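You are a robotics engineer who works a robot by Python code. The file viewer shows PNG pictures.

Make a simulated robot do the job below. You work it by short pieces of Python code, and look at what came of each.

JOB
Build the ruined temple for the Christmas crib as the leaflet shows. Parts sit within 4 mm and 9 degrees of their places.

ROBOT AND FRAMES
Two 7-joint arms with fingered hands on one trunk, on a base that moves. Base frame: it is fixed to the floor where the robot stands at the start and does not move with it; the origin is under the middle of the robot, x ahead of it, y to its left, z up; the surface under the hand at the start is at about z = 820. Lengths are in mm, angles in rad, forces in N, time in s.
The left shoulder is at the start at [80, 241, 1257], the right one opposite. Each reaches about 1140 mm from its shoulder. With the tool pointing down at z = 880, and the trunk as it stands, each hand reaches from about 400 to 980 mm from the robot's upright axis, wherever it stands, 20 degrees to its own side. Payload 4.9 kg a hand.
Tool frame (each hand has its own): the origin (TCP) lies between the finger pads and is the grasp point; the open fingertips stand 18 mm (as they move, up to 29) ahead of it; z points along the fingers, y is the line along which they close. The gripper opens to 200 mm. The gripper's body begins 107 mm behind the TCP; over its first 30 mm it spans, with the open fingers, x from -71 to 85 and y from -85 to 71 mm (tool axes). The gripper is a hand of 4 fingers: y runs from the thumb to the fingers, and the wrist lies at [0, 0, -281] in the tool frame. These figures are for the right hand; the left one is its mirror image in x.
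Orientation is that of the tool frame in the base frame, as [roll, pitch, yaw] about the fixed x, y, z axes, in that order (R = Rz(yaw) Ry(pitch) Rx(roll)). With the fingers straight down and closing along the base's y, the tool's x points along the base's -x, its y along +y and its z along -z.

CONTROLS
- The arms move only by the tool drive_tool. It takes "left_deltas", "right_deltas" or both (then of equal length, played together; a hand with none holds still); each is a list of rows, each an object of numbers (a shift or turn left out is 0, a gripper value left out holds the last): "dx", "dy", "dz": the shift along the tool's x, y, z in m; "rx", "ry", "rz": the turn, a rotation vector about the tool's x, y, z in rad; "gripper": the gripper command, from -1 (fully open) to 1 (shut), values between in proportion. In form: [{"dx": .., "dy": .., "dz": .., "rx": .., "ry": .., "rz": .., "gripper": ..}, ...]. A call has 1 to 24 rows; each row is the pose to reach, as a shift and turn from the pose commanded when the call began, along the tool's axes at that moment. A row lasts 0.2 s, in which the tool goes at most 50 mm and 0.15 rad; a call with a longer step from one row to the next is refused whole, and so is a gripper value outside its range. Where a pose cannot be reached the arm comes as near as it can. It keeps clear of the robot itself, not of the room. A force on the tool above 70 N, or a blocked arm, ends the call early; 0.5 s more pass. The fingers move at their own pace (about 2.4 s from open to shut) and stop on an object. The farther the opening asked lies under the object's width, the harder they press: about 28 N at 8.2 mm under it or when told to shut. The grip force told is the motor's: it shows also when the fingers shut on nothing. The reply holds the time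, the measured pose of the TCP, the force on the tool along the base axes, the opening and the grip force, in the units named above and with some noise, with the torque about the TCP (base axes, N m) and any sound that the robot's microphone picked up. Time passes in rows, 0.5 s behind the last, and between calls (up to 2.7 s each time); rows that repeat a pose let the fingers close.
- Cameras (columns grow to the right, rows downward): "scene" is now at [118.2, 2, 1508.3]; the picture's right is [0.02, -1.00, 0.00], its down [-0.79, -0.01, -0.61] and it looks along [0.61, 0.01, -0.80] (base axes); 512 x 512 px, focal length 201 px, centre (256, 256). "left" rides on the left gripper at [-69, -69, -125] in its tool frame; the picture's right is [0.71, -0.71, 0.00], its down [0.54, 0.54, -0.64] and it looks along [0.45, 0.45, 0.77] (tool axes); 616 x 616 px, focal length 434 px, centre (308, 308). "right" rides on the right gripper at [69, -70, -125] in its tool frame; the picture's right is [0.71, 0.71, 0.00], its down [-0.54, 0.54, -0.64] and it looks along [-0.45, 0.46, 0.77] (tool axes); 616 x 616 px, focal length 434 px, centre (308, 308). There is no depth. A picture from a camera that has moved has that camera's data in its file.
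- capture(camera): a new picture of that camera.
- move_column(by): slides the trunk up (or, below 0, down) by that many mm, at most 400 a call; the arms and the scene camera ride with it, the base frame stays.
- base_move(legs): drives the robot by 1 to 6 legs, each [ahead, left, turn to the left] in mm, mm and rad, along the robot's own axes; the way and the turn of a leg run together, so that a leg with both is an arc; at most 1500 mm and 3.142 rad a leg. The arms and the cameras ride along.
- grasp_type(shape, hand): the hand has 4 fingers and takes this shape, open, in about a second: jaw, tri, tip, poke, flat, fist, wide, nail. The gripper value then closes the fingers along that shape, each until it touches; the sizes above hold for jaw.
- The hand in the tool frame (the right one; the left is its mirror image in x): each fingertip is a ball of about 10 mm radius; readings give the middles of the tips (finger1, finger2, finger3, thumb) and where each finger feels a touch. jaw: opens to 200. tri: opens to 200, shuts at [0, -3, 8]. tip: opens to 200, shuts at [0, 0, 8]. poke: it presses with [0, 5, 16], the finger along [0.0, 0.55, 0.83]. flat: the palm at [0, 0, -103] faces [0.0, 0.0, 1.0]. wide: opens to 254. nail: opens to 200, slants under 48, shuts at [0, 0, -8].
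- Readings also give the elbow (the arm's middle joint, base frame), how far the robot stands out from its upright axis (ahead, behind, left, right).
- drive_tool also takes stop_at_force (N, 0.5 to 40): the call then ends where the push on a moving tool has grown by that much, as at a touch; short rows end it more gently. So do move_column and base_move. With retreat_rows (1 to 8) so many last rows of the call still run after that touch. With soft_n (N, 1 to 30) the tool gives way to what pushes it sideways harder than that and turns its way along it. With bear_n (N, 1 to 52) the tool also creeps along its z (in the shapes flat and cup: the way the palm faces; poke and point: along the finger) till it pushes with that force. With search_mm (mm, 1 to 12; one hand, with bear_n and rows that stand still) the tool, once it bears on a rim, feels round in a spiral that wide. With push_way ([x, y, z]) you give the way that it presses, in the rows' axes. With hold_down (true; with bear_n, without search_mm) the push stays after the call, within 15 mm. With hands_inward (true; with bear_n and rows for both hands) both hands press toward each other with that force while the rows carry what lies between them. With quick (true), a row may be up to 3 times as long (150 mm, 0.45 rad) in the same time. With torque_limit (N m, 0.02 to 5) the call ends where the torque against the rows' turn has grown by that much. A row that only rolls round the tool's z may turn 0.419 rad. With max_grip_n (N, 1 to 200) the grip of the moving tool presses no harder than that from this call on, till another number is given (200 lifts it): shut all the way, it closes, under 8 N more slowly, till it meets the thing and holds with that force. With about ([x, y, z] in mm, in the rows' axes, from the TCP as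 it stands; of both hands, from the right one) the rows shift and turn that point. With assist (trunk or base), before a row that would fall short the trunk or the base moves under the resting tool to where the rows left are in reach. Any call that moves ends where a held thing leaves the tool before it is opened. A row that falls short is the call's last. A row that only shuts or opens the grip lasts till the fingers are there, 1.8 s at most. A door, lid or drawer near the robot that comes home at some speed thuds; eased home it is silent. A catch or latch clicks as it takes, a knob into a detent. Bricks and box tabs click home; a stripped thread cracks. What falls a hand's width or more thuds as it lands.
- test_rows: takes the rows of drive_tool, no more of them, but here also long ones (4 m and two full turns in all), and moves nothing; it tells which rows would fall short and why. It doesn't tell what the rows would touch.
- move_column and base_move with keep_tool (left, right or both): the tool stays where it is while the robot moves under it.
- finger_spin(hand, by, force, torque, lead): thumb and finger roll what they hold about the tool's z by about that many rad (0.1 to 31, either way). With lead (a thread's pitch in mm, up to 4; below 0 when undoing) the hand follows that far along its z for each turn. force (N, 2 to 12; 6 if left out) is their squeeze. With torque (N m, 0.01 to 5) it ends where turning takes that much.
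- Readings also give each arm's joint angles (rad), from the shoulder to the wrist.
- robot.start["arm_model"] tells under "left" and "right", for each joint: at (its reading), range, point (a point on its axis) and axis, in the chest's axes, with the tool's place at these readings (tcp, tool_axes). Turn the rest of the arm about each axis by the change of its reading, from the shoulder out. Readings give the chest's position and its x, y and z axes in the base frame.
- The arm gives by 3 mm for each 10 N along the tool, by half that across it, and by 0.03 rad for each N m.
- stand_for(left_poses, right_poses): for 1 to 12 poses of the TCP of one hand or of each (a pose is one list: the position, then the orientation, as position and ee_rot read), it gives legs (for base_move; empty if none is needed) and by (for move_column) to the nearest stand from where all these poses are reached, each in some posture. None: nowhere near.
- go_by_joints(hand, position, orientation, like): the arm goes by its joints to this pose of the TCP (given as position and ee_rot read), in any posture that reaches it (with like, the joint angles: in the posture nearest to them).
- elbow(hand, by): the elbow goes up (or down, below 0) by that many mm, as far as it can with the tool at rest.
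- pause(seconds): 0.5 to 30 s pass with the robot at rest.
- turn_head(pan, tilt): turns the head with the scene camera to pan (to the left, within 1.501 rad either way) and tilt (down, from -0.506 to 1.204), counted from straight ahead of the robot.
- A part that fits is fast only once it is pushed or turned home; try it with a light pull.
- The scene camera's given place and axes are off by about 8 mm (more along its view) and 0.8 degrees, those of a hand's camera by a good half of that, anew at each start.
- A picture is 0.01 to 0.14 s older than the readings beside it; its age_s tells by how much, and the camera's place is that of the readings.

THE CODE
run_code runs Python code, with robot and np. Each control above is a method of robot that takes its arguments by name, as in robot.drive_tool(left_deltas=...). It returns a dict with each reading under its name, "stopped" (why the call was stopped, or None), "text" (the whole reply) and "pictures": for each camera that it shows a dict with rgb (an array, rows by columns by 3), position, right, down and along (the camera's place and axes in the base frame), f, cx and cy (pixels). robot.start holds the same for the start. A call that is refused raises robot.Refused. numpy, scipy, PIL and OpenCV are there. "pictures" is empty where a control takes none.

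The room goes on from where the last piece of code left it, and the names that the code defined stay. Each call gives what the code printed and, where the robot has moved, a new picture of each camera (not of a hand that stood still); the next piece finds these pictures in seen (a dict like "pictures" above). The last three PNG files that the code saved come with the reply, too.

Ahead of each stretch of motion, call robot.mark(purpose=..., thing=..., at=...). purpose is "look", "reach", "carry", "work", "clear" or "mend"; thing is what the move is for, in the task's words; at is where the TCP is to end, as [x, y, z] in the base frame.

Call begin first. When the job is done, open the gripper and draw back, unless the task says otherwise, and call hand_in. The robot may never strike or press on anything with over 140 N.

Request:
begin()

```text
The code runs in /workdir/runs/start0.
clock: 0.0
left_position: [541.1, 327.4, 1142.4]
left_ee_rot: [3.14, -0.001, 3.141]
left_contact_force: [-0.3, -0.5, -0.5]
left_ft_torque: [0.02, 0.01, 0.0]
left_width: 199.7
left_grasp_force: 0.1
left_shape: jaw
left_fingertips: [[-109.9, 0.5, 8.1], [0.5, 109.6, 7.9], [109.6, 0.1, 7.6], [0.3, -110.2, 8.0]]
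left_joint angles: [1.108, 1.497, -1.096, 2.122, 1.765, -2.011, 2.609]
left_elbow: [309.2, 625.7, 1244.7]
right_position: [746.3, -306.5, 1115.3]
right_ee_rot: [-3.14, -0.002, 3.14]
right_contact_force: [0.4, 0.3, 0.8]
right_ft_torque: [-0.02, 0.0, -0.01]
right_width: 199.8
right_grasp_force: 0.0
right_shape: jaw
right_fingertips: [[109.2, 0.2, 7.9], [-0.4, 109.4, 8.0], [-108.8, -0.3, 7.9], [0.6, -110.1, 8.2]]
right_joint angles: [0.757, 1.464, -1.117, 1.524, 1.428, -2.014, -0.862]
right_elbow: [429.8, -517.9, 1226.0]
trunk travel left (down, up): [-275.0, 565.0]
robot x, y, heading: [-0.2, -2.8, -0.003]
stands out: [867.0, 300.0, 713.0, 612.0]
chest position: [5.2, 0.5, 1257.7]
chest axes: [[1.0, 0.0, -0.0047], [0.0, 1.0, -0.0003], [0.0047, 0.0003, 1.0]]
head pan, tilt: [0.017, 0.915]
at 0 s; pictures: scene, right, left
```

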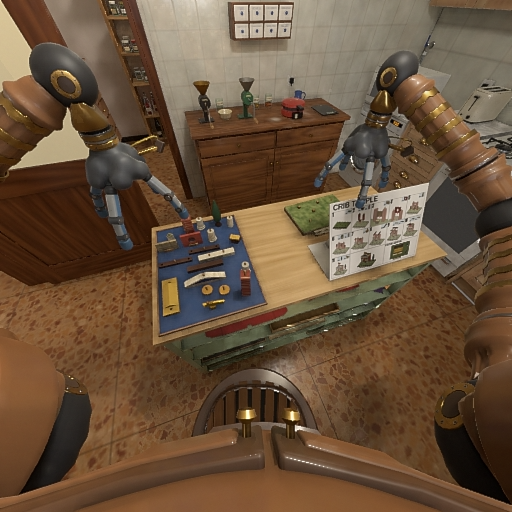

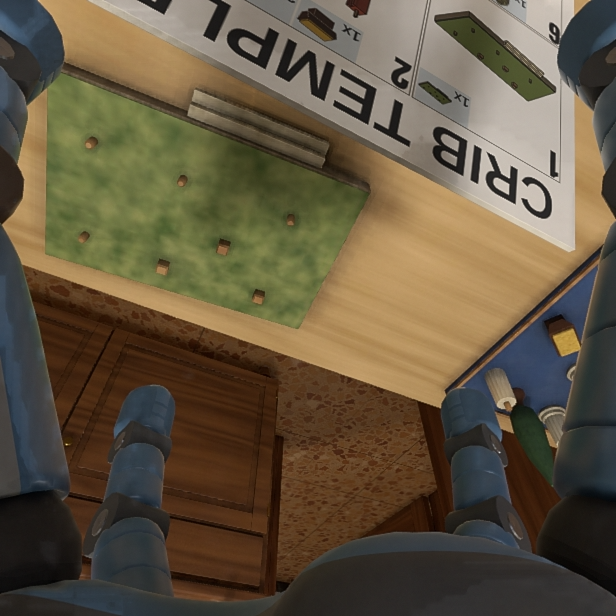

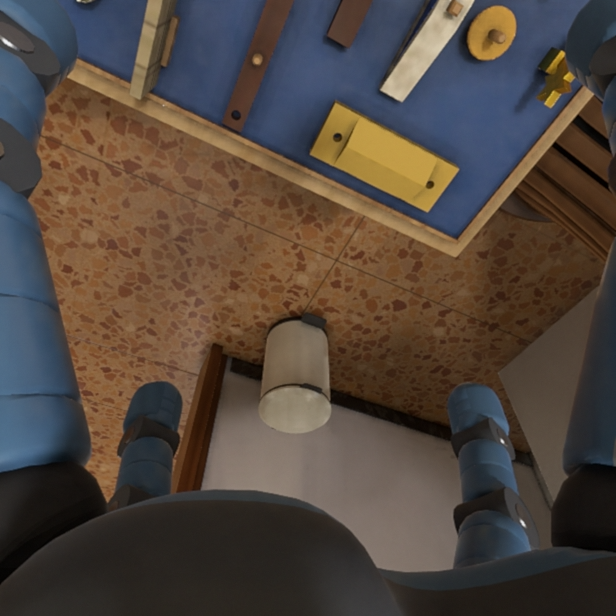

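```python
from PIL import Image
import numpy as np, cv2, os
print(os.getcwd())
print(robot.start.keys())
P=robot.start['pictures']
for k,v in P.items():
    print(k,{a:(b if a!='rgb' else b.shape) for a,b in v.items()})
def crop(pic,box,s,name):
    im=Image.fromarray(pic['rgb'] if isinstance(pic,dict) else pic).crop(box)
    im=im.resize((int(im.width*s),int(im.height*s)),Image.LANCZOS); im.save(name); return im
crop(P['scene'],(300,170,450,300),7,'leaf.png')
crop(P['scene'],(140,190,290,350),7,'tray.png')
print(robot.start['arm_model'])
print([m for m in dir(robot) if not m.startswith('_')])
```

```text
/workdir/runs/start0
dict_keys(['stopped', 'text', 'clock', 'left_position', 'left_ee_rot', 'left_contact_force', 'left_ft_torque', 'left_width', 'left_grasp_force', 'left_shape', 'left_fingertips', 'left_joint angles', 'left_elbow', 'right_position', 'right_ee_rot', 'right_contact_force', 'right_ft_torque', 'right_width', 'right_grasp_force', 'right_shape', 'right_fingertips', 'right_joint angles', 'right_elbow', 'trunk travel left (down, up)', 'robot x, y, heading', 'stands out', 'chest position', 'chest axes', 'head pan, tilt', 'pictures', 'arm_model'])
scene {'position': array([ 118.2,    2. , 1508.3]), 'right': array([ 1.810e-02, -9.998e-01,  2.000e-04]), 'down': array([-0.7949, -0.0145, -0.6065]), 'along': array([ 0.6064,  0.0108, -0.7951]), 'f': 200.7, 'cx': 256.0, 'cy': 256.0, 'age_s': 0.077, 'rgb': (512, 512, 3)}
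right {'position': array([ 677.5, -377.6, 1241.5]), 'right': array([-0.7073,  0.7069, -0.0018]), 'down': array([0.5409, 0.5429, 0.6424]), 'along': array([ 0.4551,  0.4534, -0.7663]), 'f': 433.8, 'cx': 308.0, 'cy': 308.0, 'age_s': 0.09, 'rgb': (616, 616, 3)}
left {'position': array([ 611.1,  258.2, 1268.3]), 'right': array([-7.073e-01, -7.069e-01,  2.000e-04]), 'down': array([-0.5407,  0.5412,  0.6442]), 'along': array([-0.4555,  0.4554, -0.765 ]), 'f': 433.8, 'cx': 308.0, 'cy': 308.0, 'age_s': 0.096, 'rgb': (616, 616, 3)}
{'left': {'at': [1.10863, 1.49714, -1.09537, 2.12284, 1.76383, -2.01062, 2.60997], 'range': [[-1.8675, 1.8675], [-1.15192, 2.16421], [-2.56563, 2.56563], [0.03491, 2.56563], [-2.86234, 2.86234], [-2.00713, 2.00713], [-3.00197, 3.00197]], 'point': [[73.6, 240.5, 110.9], [74.1, 240.5, 0.6], [133.8, 360.3, -9.0], [306.6, 624.6, -12.3], [399.9, 545.1, 51.9], [527.7, 326.1, 172.4], [528.3, 326.1, 102.4]], 'axis': [[-0.0047, -0.0003, 1.0], [0.8951, -0.4458, 0.0041], [-0.445, -0.8927, 0.0713], [0.3847, -0.2624, -0.8849], [-0.4552, 0.7801, -0.4292], [-0.8619, -0.507, -0.0075], [-0.0084, -0.0006, 1.0]], 'slides': [False, False, False, False, False, False, False], 'tcp': [530.0, 326.2, -108.3], 'tool_axes': [[-1.0, -0.0001, -0.0084], [-0.0001, 1.0, 0.0006], [0.0084, 0.0006, -1.0]]}, 'right': {'at': [0.75817, 1.46451, -1.11684, 1.52437, 1.4275, -2.01376, -0.86272], 'range': [[-1.8675, 1.8675], [-1.15192, 2.16421], [-2.56563, 2.56563], [0.03491, 2.56563], [-2.86234, 2.86234], [-2.00713, 2.00713], [-3.00197, 3.00197]], 'point': [[73.6, -241.4, 110.7], [74.1, -241.3, 0.4], [171.0, -333.1, -13.4], [424.1, -521.4, -27.4], [542.9, -473.2, 24.8], [734.5, -308.1, 146.6], [735.0, -308.1, 76.6]], 'axis': [[0.0047, 0.0003, -1.0], [-0.6876, -0.7261, -0.0035], [0.7225, -0.6837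, -0.103], [-0.2364, -0.3843, 0.8924], [0.6825, 0.588, 0.434], [0.6507, -0.7593, 0.0055], [0.0081, -0.0003, -1.0]], 'slides': [False, False, False, False, False, False, False], 'tcp': [736.7, -308.2, -134.1], 'tool_axes': [[-1.0, -0.0004, -0.0081], [-0.0004, 1.0, -0.0003], [0.0081, -0.0003, -1.0]]}}
['Refused', 'start']
at 0 s; pictures: leaf.png, tray.png
```

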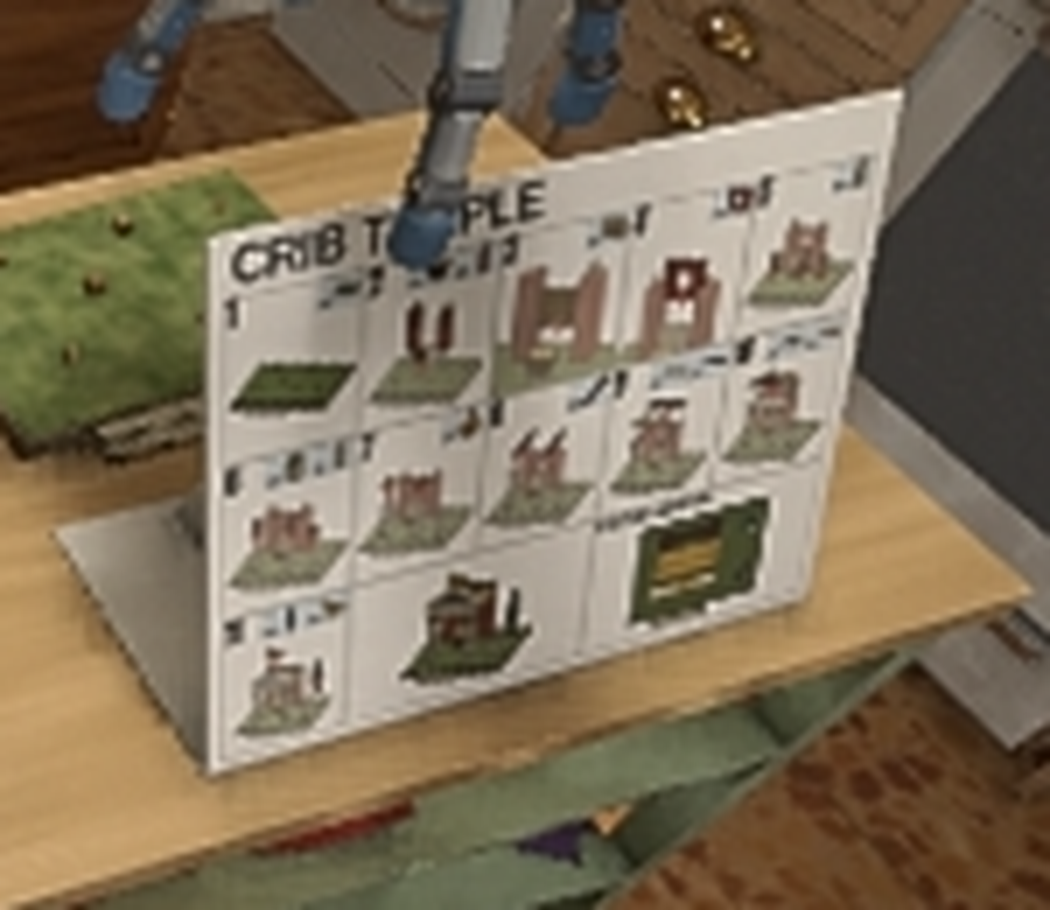

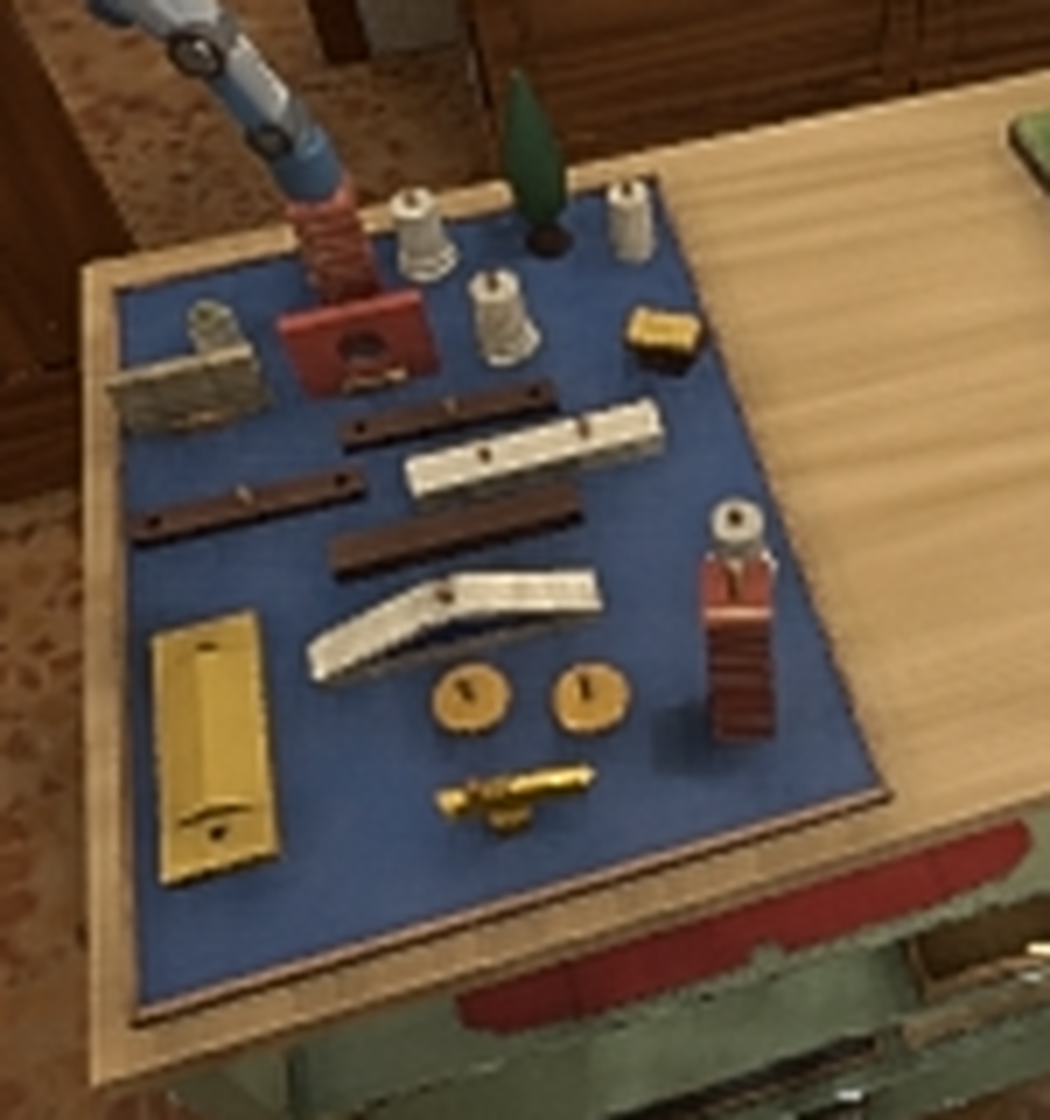

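```python
from scipy.spatial.transform import Rotation as Rot
np.set_printoptions(precision=1,suppress=True,linewidth=160)
def ray(p,u,v):
    d=np.array(p['along'])+(u-p['cx'])/p['f']*np.array(p['right'])+(v-p['cy'])/p['f']*np.array(p['down'])
    return np.array(p['position'],float),d/np.linalg.norm(d)
def onz(p,u,v,z):
    o,d=ray(p,u,v); return o+d*(z-o[2])/d[2]
def proj(p,X):
    X=np.asarray(X,float)-p['position']; z=X@np.array(p['along'])
    return np.stack([p['cx']+p['f']*(X@np.array(p['right']))/z,p['cy']+p['f']*(X@np.array(p['down']))/z],-1)
def tri(obs):
    A=np.zeros((3,3));b=np.zeros(3)
    for p,u,v in obs:
        o,d=ray(p,u,v);M=np.eye(3)-np.outer(d,d);A+=M;b+=M@o
    X=np.linalg.solve(A,b)
    return X,[np.round(proj(p,X)-[u,v],1) for p,u,v in obs]
S=P['scene']
for n,(u,v) in dict(tabFL=(153,345),tabBL=(152,228),tabFR=(447,254),tabBR=(371,185),leafBL=(330,280.5),leafBR=(415,256),trayFL=(159,336),trayFR=(267,303.5),trayBR=(234,215),trayBL=(157,231),baseFL=(303,235),baseBL=(284,206),baseBR=(333,194),foot=(307.5,245)).items():
    print(n,onz(S,u,v,820))
for z in (1000,1020,1040,1060,1080):
    print(z,onz(S,330,204,z),onz(S,429,183,z))
print(tri([(S,330,204),(P['right'],574,250)]))
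R=P['right']
for u,v in [(370,187),(300,328),(46,254),(48,68)]: print(onz(R,u,v,832))
crop(P['right'],(0,0,616,340),2,'r0.png')
crop(P['left'],(0,0,616,280),2,'l0.png')
```

```text
tabFL [276.4 336.7 820. ]
tabBL [803.9 516.3 820. ]
tabFR [ 669.2 -818.6  820. ]
tabBR [1183.1 -658.5  820. ]
leafBL [ 526.9 -282.8  820. ]
leafBR [ 655.7 -674.5  820. ]
trayFL [304.6 326.1 820. ]
trayFR [425.6 -32.8 820. ]
trayBR [904.5 128.5 820. ]
trayBL [784.3 485.7 820. ]
baseFL [ 771.  -206.7  820. ]
baseBL [ 980.7 -131.7  820. ]
baseBR [1091.1 -415.2  820. ]
foot [ 709.6 -219.3  820. ]
1000 [ 770.8 -280.1 1000. ] [ 924.6 -746.5 1000. ]
1020 [ 745.2 -269.  1020. ] [ 892.9 -717.1 1020. ]
1040 [ 719.5 -257.9 1040. ] [ 861.1 -687.6 1040. ]
1060 [ 693.8 -246.8 1060. ] [ 829.4 -658.2 1060. ]
1080 [ 668.1 -235.7 1080. ] [ 797.7 -628.7 1080. ]
(array([ 666.1, -231.9, 1085.1]), [array([-0.6, -0.8]), array([ 1.3, -8.3])])
[ 765.5 -203.1  832. ]
[ 951.6 -118.9  832. ]
[1072.4 -397.5  832. ]
[ 889.4 -476.5  832. ]
at 0 s; pictures: r0.png, l0.png
```

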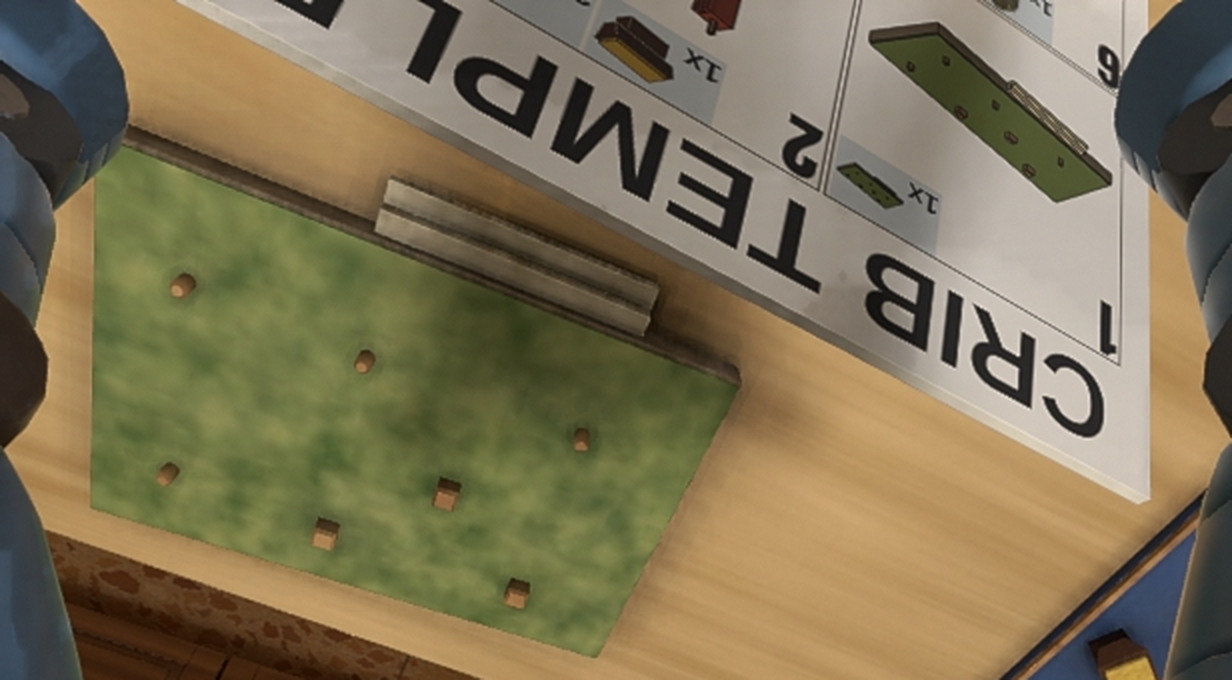

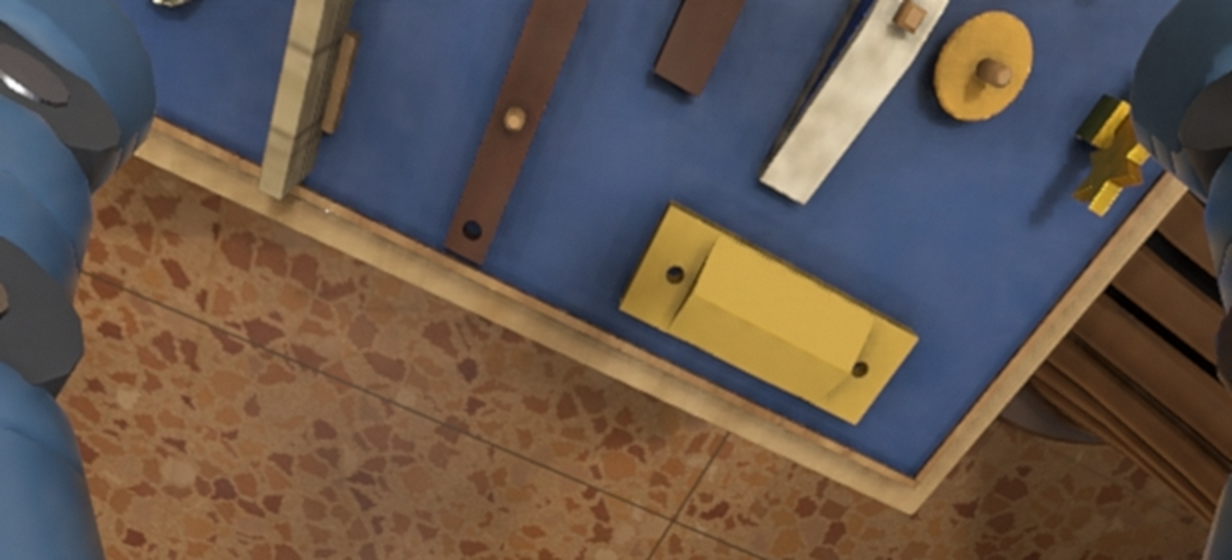

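```python
import time
ST={'r':robot.start}
def upd(r):
    if 'left_position' in r: ST['r']=r
    if r.get('stopped'): print('STOPPED:',r['stopped'])
    return r
def pose(h,r=None):
    r=r or ST['r']; return np.array(r[h+'_position'],float),Rot.from_euler('xyz',r[h+'_ee_rot'])
TH=np.radians(18.7)
U=np.array([np.cos(TH),np.sin(TH),0]);V=np.array([-np.sin(TH),np.cos(TH),0]);Z=np.array([0,0,1.])
def T(u,v,z): return u*U+v*V+z*Z
def toT(X): X=np.asarray(X,float); return np.stack([X@U,X@V,X@Z],-1)
# camera mounts in tool frame
CAM={}
for h in('left','right'):
    p,Rr=pose(h); c=P[h]
    M=Rr.inv().as_matrix()@np.array([c['right'],c['down'],c['along']]).T
    CAM[h]=(Rr.inv().apply(c['position']-p),M)
    print(h,CAM[h][0],np.round(M,3).tolist())
AM=robot.start['arm_model']
def fk(h,q,r=None):
    r=r or ST['r']; m=AM[h]
    Rm=np.eye(3);t=np.zeros(3);pts=[]
    for i in range(7):
        p=np.array(m['point'][i]);a=np.array(m['axis'][i]);a=a/np.linalg.norm(a)
        pts.append(Rm@p+t)
        Ri=Rot.from_rotvec(a*(q[i]-m['at'][i])).as_matrix()
        t=t+Rm@(p-Ri@p);Rm=Rm@Ri
    tcp=Rm@np.array(m['tcp'])+t;Ax=Rm@np.array(m['tool_axes']).T
    C=np.array(r['chest axes']).T;c=np.array(r['chest position'])
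    return np.array(pts)@C.T+c,C@tcp+c,C@Ax
print(fk('right',robot.start['right_joint angles']))
def rows_for(h,poses,grips=None,frm=None):
    p0,R0=frm or pose(h);rows=[]
    for i,(p,Rr) in enumerate(poses):
        d=R0.inv().apply(np.asarray(p)-p0)/1000;rv=(R0.inv()*Rr).as_rotvec()
        row=dict(dx=d[0],dy=d[1],dz=d[2],rx=rv[0],ry=rv[1],rz=rv[2])
        row={k:float(v) for k,v in row.items()}
        if grips is not None and grips[i] is not None: row['gripper']=float(grips[i])
        rows.append(row)
    return rows
# leaflet frame
LB=np.array([527,-283,820.]);LT=np.array([666,-232,1085.]);Lx=-V;Ly=(LT-LB);Ly-=Lx*(Ly@Lx);LH=np.linalg.norm(Ly);Ly/=LH;Ln=np.cross(Lx,Ly)
print(LH,Ln)
def tool_from_cam(h,C,right,along):
    along=along/np.linalg.norm(along);right=right-along*(right@along);right/=np.linalg.norm(right)
    Mc=np.array([right,np.cross(along,right),along]).T
    Rr=Rot.from_matrix(Mc@np.linalg.inv(CAM[h][1]))
    return C-Rr.apply(CAM[h][0]),Rr
ctr=LB+Lx*208+Ly*140
C=ctr+Ln*345
al=-Ln*np.cos(.24)+Ly*np.sin(.24)
pl,Rl=tool_from_cam('right',C,V,al)
print(pl,Rl.as_matrix(),Rl.as_euler('xyz'),(pose('right')[1].inv()*Rl).magnitude(), 'wrist',pl+Rl.apply([0,0,-281]))
print(robot.test_rows(right_deltas=rows_for('right',[(pl,Rl)]))['text'])
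```

```text
left [ -69.9  -69.  -126.1] [[0.707, 0.542, 0.455], [-0.707, 0.542, 0.454], [-0.001, -0.643, 0.766]]
right [  68.9  -71.4 -125.9] [[0.708, -0.539, -0.456], [0.706, 0.543, 0.455], [0.002, -0.644, 0.765]]
(array([[  79.3, -240.9, 1368.1],
       [  79.3, -240.8, 1257.8],
       [ 176.2, -332.5, 1243.5],
       [ 429.5, -520.5, 1228.2],
       [ 548.5, -472.2, 1279.8],
       [ 740.6, -306.9, 1400.6],
       [ 740.7, -306.9, 1330.6]]), array([ 741.2, -307. , 1119.9]), array([[-1., -0.,  0.],
       [-0.,  1., -0.],
       [-0., -0., -1.]]))
303.5341719732302 [-0.8 -0.3  0.5]
[ 517.5 -503.9 1062.7] [[-0.8  0.3  0.5]
 [ 0.5  0.9  0.2]
 [-0.4  0.4 -0.8]] [2.7 0.4 2.6] 0.754013927732443 wrist [ 367.1 -555.4 1294.5]
every row is in reach
right fingertips at the last pose, as now bent (base frame): [[437.0, -452.0, 1014.0], [557.0, -411.0, 1101.0], [607.0, -557.0, 1101.0], [486.0, -598.0, 1013.0]]
at 0 s; pictures: scene
```

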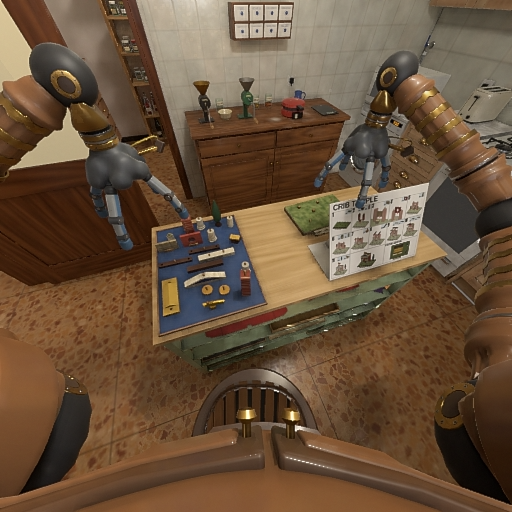

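```python
from scipy.interpolate import CubicSpline, PchipInterpolator
from scipy.spatial.transform import Slerp
def path(h,wps,step=42,rstep=0.125,frm=None,ease=True,nmin=1):
    """smooth path through waypoints [(p,R),...]; returns list of poses and their fractional waypoint index"""
    p0,R0=frm or pose(h)
    ps=np.array([p0]+[np.asarray(w[0],float) for w in wps]);Rs=Rot.concatenate([R0]+[w[1] for w in wps])
    seg=[max(np.linalg.norm(ps[i+1]-ps[i])/step,(Rs[i].inv()*Rs[i+1]).magnitude()/rstep,1e-3) for i in range(len(wps))]
    s=np.r_[0,np.cumsum(seg)]
    f=PchipInterpolator(s,ps) if len(s)>2 else (lambda t: ps[0]+np.outer(t/s[-1],ps[1]-ps[0]))
    sl=Slerp(s,Rs)
    tt=np.linspace(0,s[-1],600);pp=f(tt);rr=sl(tt)
    dl=np.maximum(np.linalg.norm(np.diff(pp,axis=0),axis=1)/step,(rr[:-1].inv()*rr[1:]).magnitude()/rstep)
    L=np.r_[0,np.cumsum(dl+1e-9)]
    n=max(int(np.ceil(L[-1]+(1.0 if ease and L[-1]>1 else 0))),nmin)
    w=np.ones(n)
    if ease and n>=3: w[0]=.55;w[-1]=.45
    l=np.cumsum(w)/w.sum()*L[-1]
    t=np.clip(np.interp(l,L,tt),0,s[-1])
    return [(p,r) for p,r in zip(f(t),sl(t))],np.interp(t,s,np.arange(len(s)))
def leafdist(X):
    X=np.atleast_2d(X)-LB;a=X@Lx;b=X@Ly;c=X@Ln
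    return np.sqrt((a-np.clip(a,0,420))**2+(b-np.clip(b,0,LH))**2+c**2)
tips=np.array([[110,0,8],[0,110,8],[-110,0,8],[0,-110,8.]])
p0,R0=pose('right')
sl=Slerp([0,1],Rot.concatenate([R0,Rl]))
ps,_=path('right',[(np.array([660,-380,1160]),sl(.4)),(np.array([560,-465,1115]),sl(.85)),(pl,Rl)])
for p,r in ps: print(p,leafdist(p+r.apply(tips))-10)
print(robot.test_rows(right_deltas=rows_for('right',ps))['text'])
```

```text
[ 733.3 -317.6 1127.3] [ 63.3  73.2 134.6  22.3]
[ 707.9 -339.2 1145.6] [ 93.3  67.1 113.5  49.1]
[ 680.4 -362.6 1157.3] [121.5  69.2  96.9  81.6]
[ 651.6 -387.1 1159.5] [145.6  74.8  84.7 113.6]
[ 623.1 -411.1 1152. ] [164.7  81.4  78.1 140.2]
[ 595.9 -434.  1138.7] [179.6  91.8  81.9 162.1]
[ 569.9 -456.3 1122.1] [191.3 107.   97.6 180.7]
[ 545.8 -477.7 1102. ] [201.  123.6 118.1 195.5]
[ 525.6 -496.2 1075.7] [205.1 133.4 131.7 203.3]
[ 517.5 -503.9 1062.7] [205.5 136.4 136.3 205.4]
every row is in reach
right fingertips at the last pose, as now bent (base frame): [[437.0, -452.0, 1014.0], [557.0, -411.0, 1101.0], [607.0, -557.0, 1101.0], [486.0, -598.0, 1013.0]]
at 0 s; pictures: scene
```

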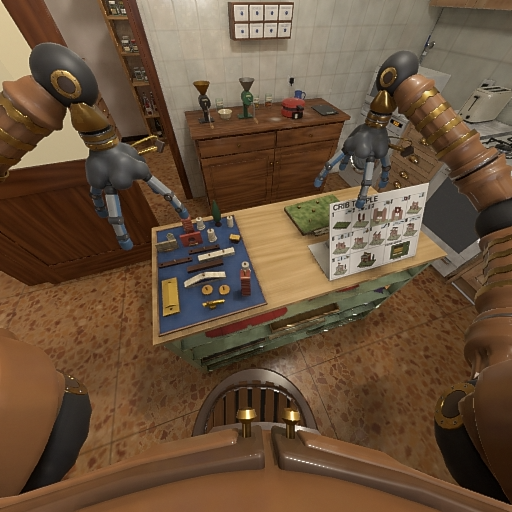

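```python
PICS={}
def snap(cam,name=None,n=4):
    ps=[];
    for i in range(n):
        r=robot.capture(camera=cam); ps.append(r['pictures'][cam])
    p=dict(ps[-1]);p['rgb']=np.clip(np.mean([q['rgb'].astype(float) for q in ps],0)+.5,0,255).astype(np.uint8)
    for k in('position','right','down','along'): p[k]=np.mean([q[k] for q in ps],0)
    if name: PICS[name]=p
    return p
snap('right','R0');snap('left','L0');snap('scene','S0')
def drive(h,ps,grips=None,frm=None,**kw):
    return upd(robot.drive_tool(**{h+'_deltas':rows_for(h,ps,grips,frm)},**kw))
robot.mark(purpose='look',thing='leaflet',at=pl.tolist())
r=drive('right',ps);print(r['text'])
p=snap('right','leaf1',6)
def rectify(p,box=(0,0,425,305),s=4,name='leafR.png'):
    x0,y0,x1,y1=box
    a,b=np.meshgrid(np.arange(x0,x1,1/s),np.arange(y0,y1,1/s))
    X=LB+a[...,None]*Lx+(LH-b)[...,None]*Ly
    uv=proj(p,X).astype(np.float32)
    im=cv2.remap(p['rgb'],uv[...,0]-.5,uv[...,1]-.5,cv2.INTER_LANCZOS4)
    if name: Image.fromarray(im).save(name)
    return im
rectify(p,(-10,-10,435,315),3.5);
```

```text
clock: 3.1
left_position: [540.9, 325.5, 1142.9]
left_ee_rot: [3.14, -0.001, 3.141]
left_contact_force: [-0.3, 0.6, 0.1]
left_ft_torque: [0.03, 0.02, -0.02]
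left_width: 199.7
left_grasp_force: 0.1
left_shape: jaw
left_fingertips: [[-109.9, 0.5, 8.1], [0.5, 109.6, 7.9], [109.6, 0.1, 7.6], [0.3, -110.2, 8.0]]
left_joint angles: [1.107, 1.496, -1.098, 2.115, 1.761, -2.012, 2.606]
left_elbow: [313.8, 623.4, 1240.9]
right_position: [518.1, -506.3, 1065.2]
right_ee_rot: [2.685, 0.41, 2.586]
right_contact_force: [-0.5, 0.7, -0.3]
right_ft_torque: [0.02, -0.01, 0.01]
right_width: 199.8
right_grasp_force: 0.0
right_shape: jaw
right_fingertips: [[109.2, 0.2, 7.9], [-0.4, 109.4, 8.0], [-108.8, -0.3, 7.9], [0.6, -110.1, 8.2]]
right_joint angles: [1.752, 1.026, -1.107, 2.306, 1.386, -1.648, -0.759]
right_elbow: [43.1, -631.9, 1041.0]
right joints allow a turn about the tool's z of: [3.84, -2.269]
trunk travel left (down, up): [-275.0, 565.0]
robot x, y, heading: [-0.2, -2.8, -0.003]
stands out: [662.0, 300.0, 712.0, 717.0]
chest position: [3.2, -1.7, 1256.5]
chest axes: [[1.0, -0.0001, -0.0029], [0.0001, 1.0, 0.0005], [0.0029, -0.0005, 1.0]]
head pan, tilt: [0.017, 0.915]
at 3 s; pictures: scene, right, leafR.png
```

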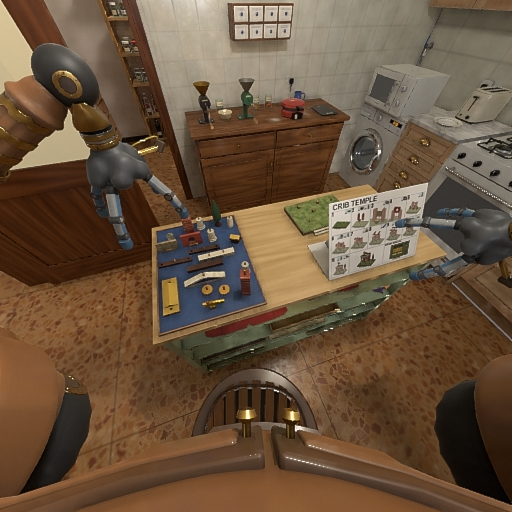

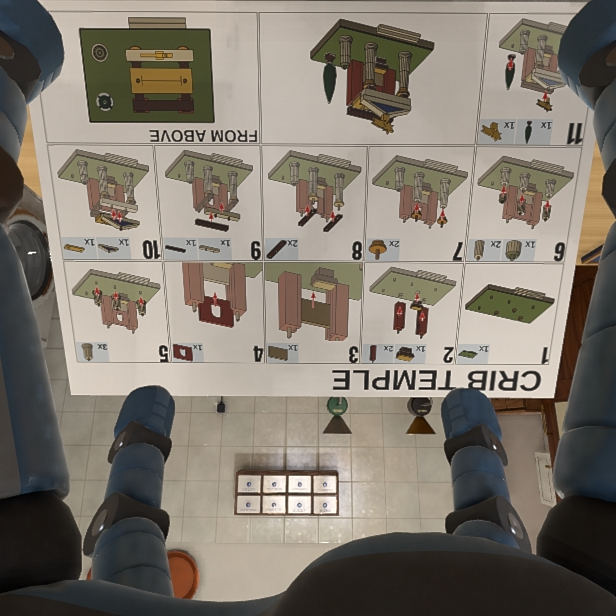

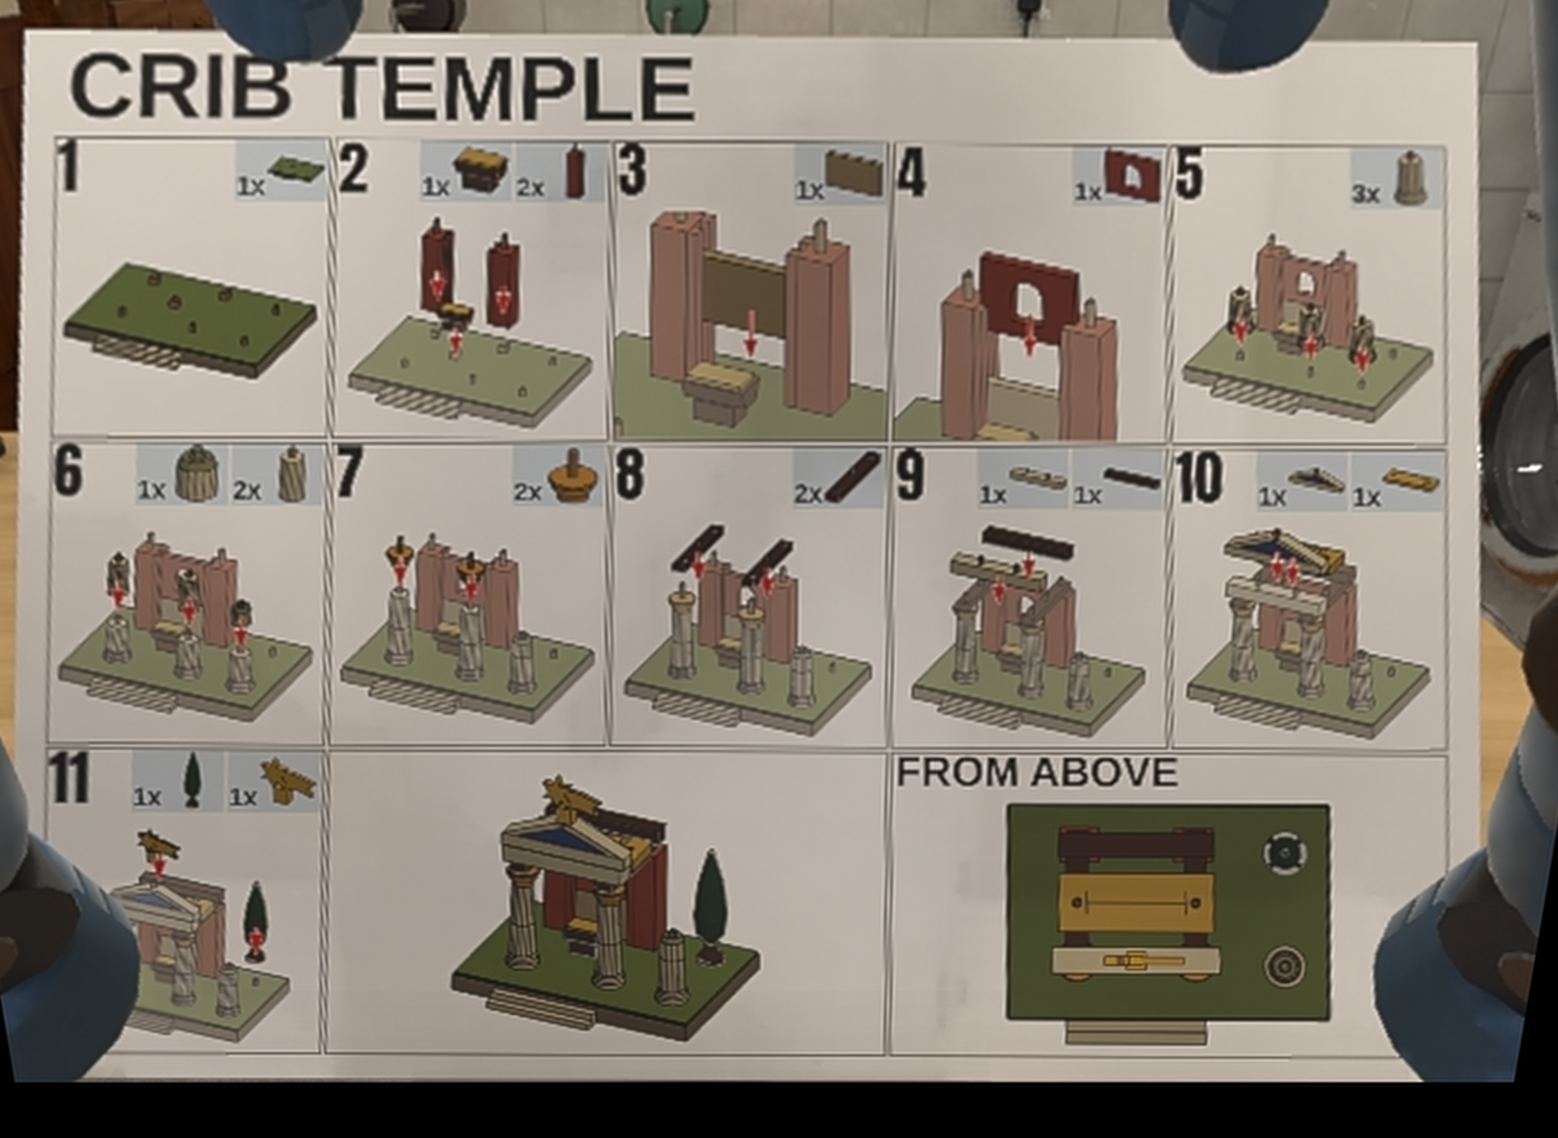

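```python
p=PICS['leaf1']
rectify(p,(0,25,250,205),6,'a.png');rectify(p,(165,25,415,205),6,'b.png');rectify(p,(0,200,415,300),4.5,'c.png');
```

```text
at 3 s; pictures: a.png, b.png, c.png
```

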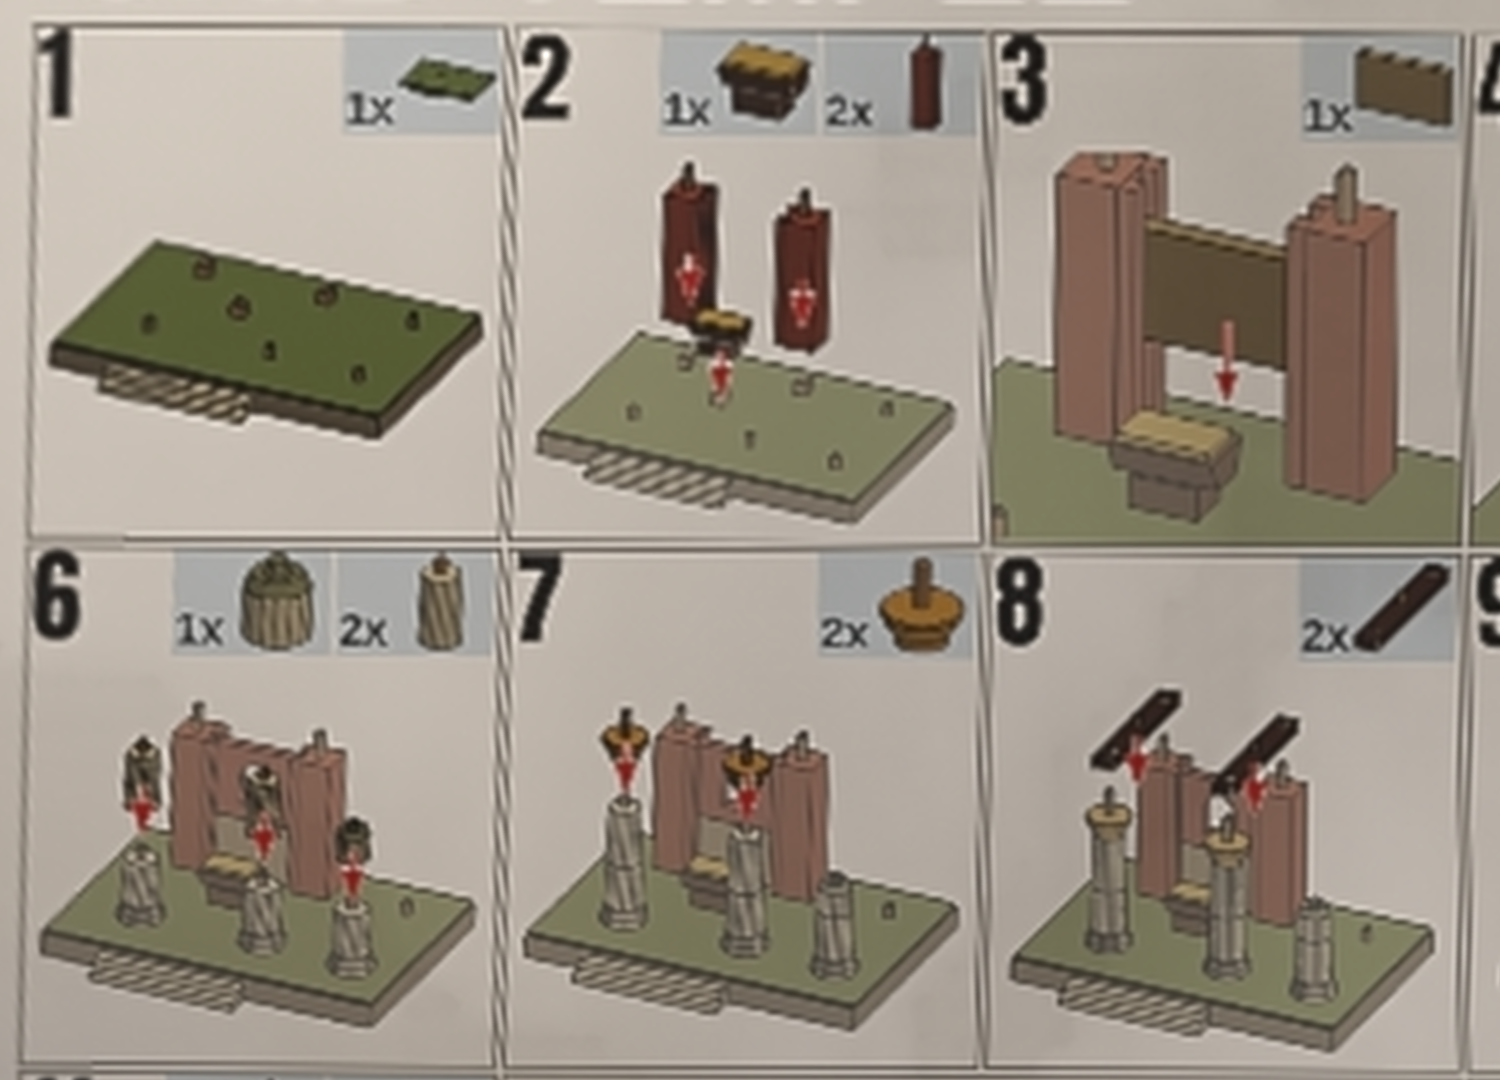

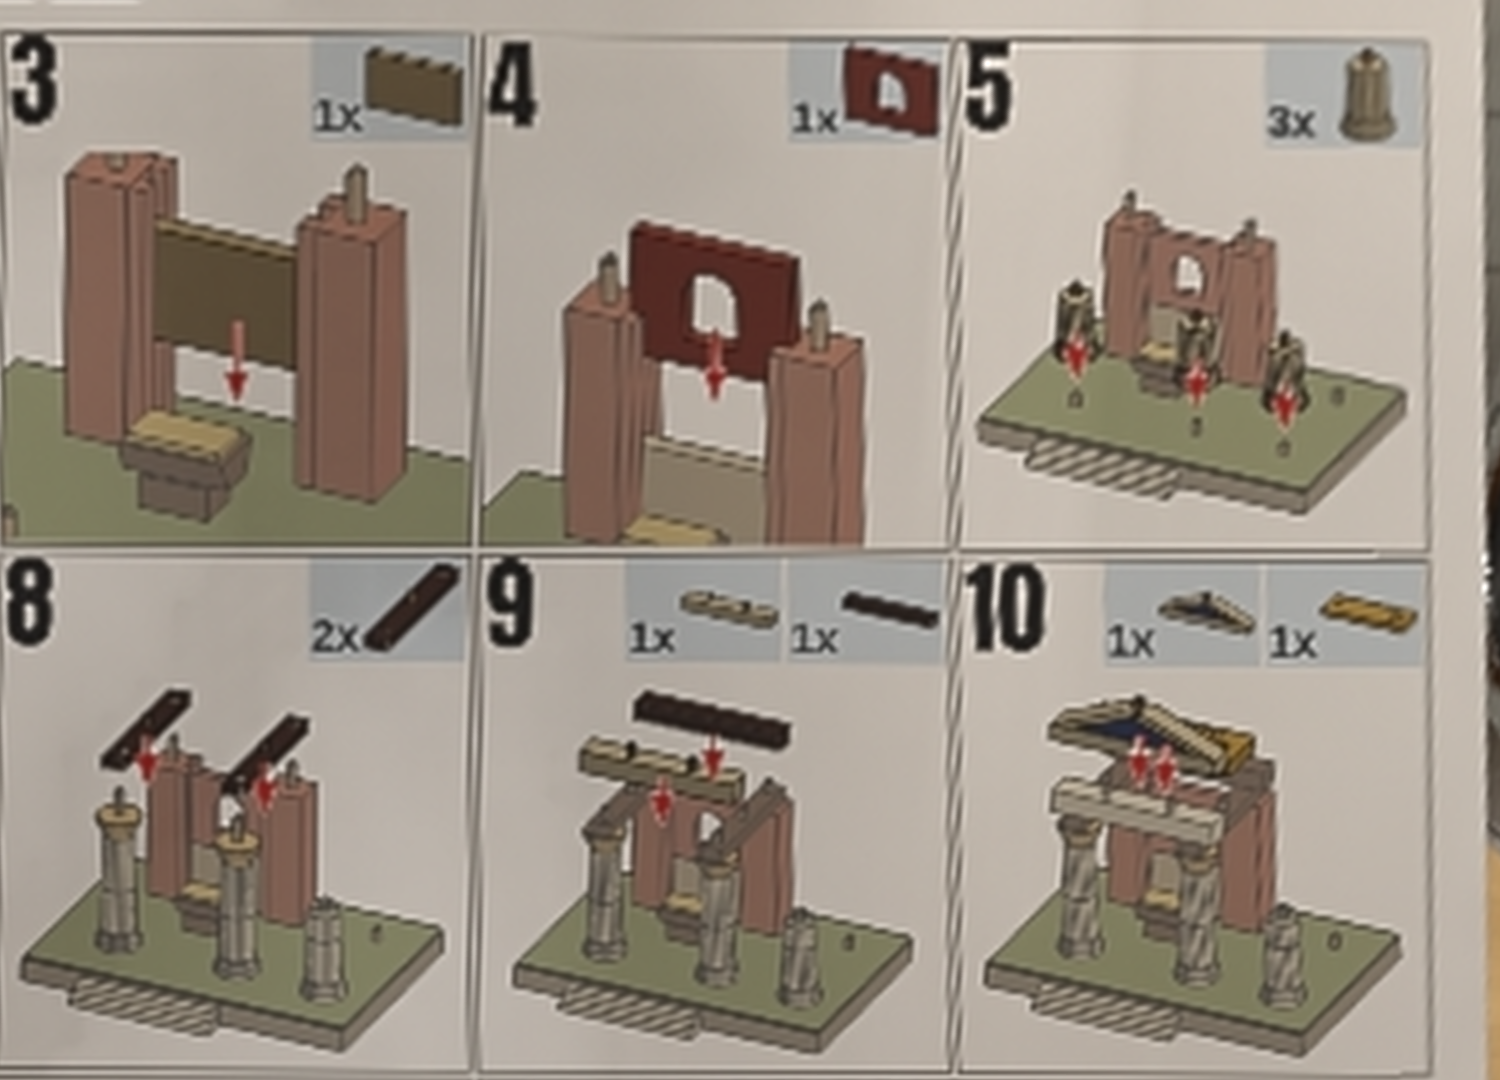

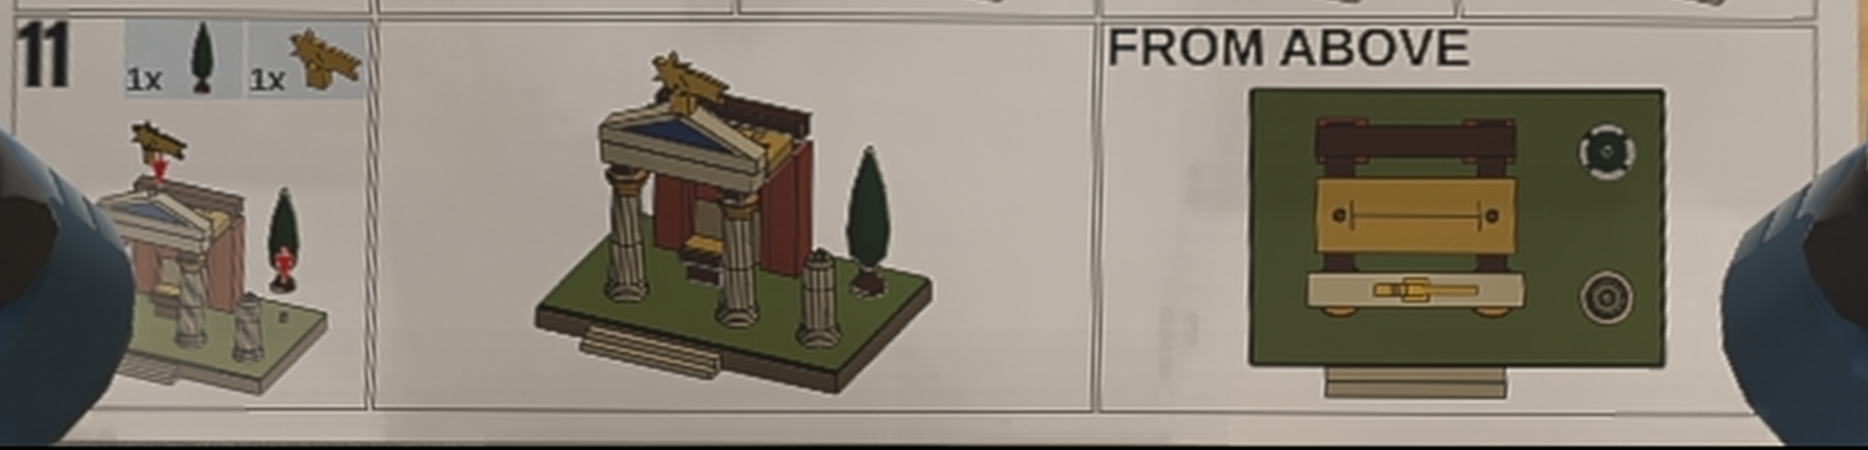

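```python
rs=[robot.capture(camera='left') for i in range(8)]
print(rs[0]['text'])
np.set_printoptions(precision=2)
for r in rs:
    c=r['pictures']['left'];print(r.get('left_position'),r.get('left_ee_rot'),c['position'],np.round(c['along'],4).tolist())
S=snap('scene','S1',8)
crop(S,(140,190,290,350),7,'tray.png')
parts=dict(stone=(166,247,835),stump=(171,238,850),window=(192,243,835),pierB=(190,233,825),colA=(201,228,825),colB=(212.5,239,825),tree=(218.5,224,825),drum=(230.5,226,825),manger=(235,239,850),beam1=(204,249,833),arch=(216,254,840),beam2=(175.5,262,833),back=(205,266,838),ped=(204,277,845),cap1=(207,289.5,840),cap2=(224.5,289.5,840),star=(213,307,825),roof=(170.5,296,835),pierF=(246,292,825),colC=(245,264,880))
for k,(u,v,z) in parts.items(): print(k,toT(onz(S,u,v,z)))
R=PICS['R0']
for u,v in [(91,143),(182,181),(290,220),(83,237),(162,268),(223,248),(258,297)]: print(toT(onz(R,u,v,845)))
```

```text
taken
None None [ 610.6  257.  1269.3] [-0.4563, 0.456, -0.7641]
None None [ 610.6  257.  1269.3] [-0.4563, 0.456, -0.7641]
None None [ 610.6  257.  1269.3] [-0.4563, 0.456, -0.7641]
None None [ 610.6  257.  1269.3] [-0.4563, 0.456, -0.7641]
None None [ 610.6  257.  1269.3] [-0.4563, 0.456, -0.7641]
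None None [ 610.6  257.  1269.3] [-0.4563, 0.456, -0.7641]
None None [ 610.6  257.  1269.3] [-0.4563, 0.456, -0.7641]
None None [ 610.6  257.  1269.3] [-0.4563, 0.456, -0.7641]
stone [768.16 167.78 835.  ]
stump [800.71 139.81 850.  ]
window [757.04  56.56 835.  ]
pierB [832.57  59.51 825.  ]
colA [850.12   5.42 825.  ]
colB [762.67 -34.55 825.  ]
tree [851.78 -80.05 825.  ]
drum [ 820.38 -132.72  825.  ]
manger [ 708.56 -129.36  850.  ]
beam1 [708.03  11.14 833.  ]
arch [659.04 -33.49 840.  ]
beam2 [674.16 134.4  833.  ]
back [613.13  20.61 838.  ]
ped [557.61  31.73 845.  ]
cap1 [503.33  29.92 840.  ]
cap2 [483.55 -32.11 840.  ]
star [435.59  22.25 825.  ]
roof [520.37 162.29 835.  ]
pierF [ 456.97 -107.03  825.  ]
colC [ 544.36 -130.29  880.  ]
[ 731.59 -690.51  845.  ]
[ 730.28 -606.71  845.  ]
[ 722.16 -496.5   845.  ]
[ 836.79 -682.9   845.  ]
[ 839.03 -598.7   845.  ]
[ 784.31 -546.69  845.  ]
[ 829.88 -487.92  845.  ]
at 3 s; pictures: tray.png
```

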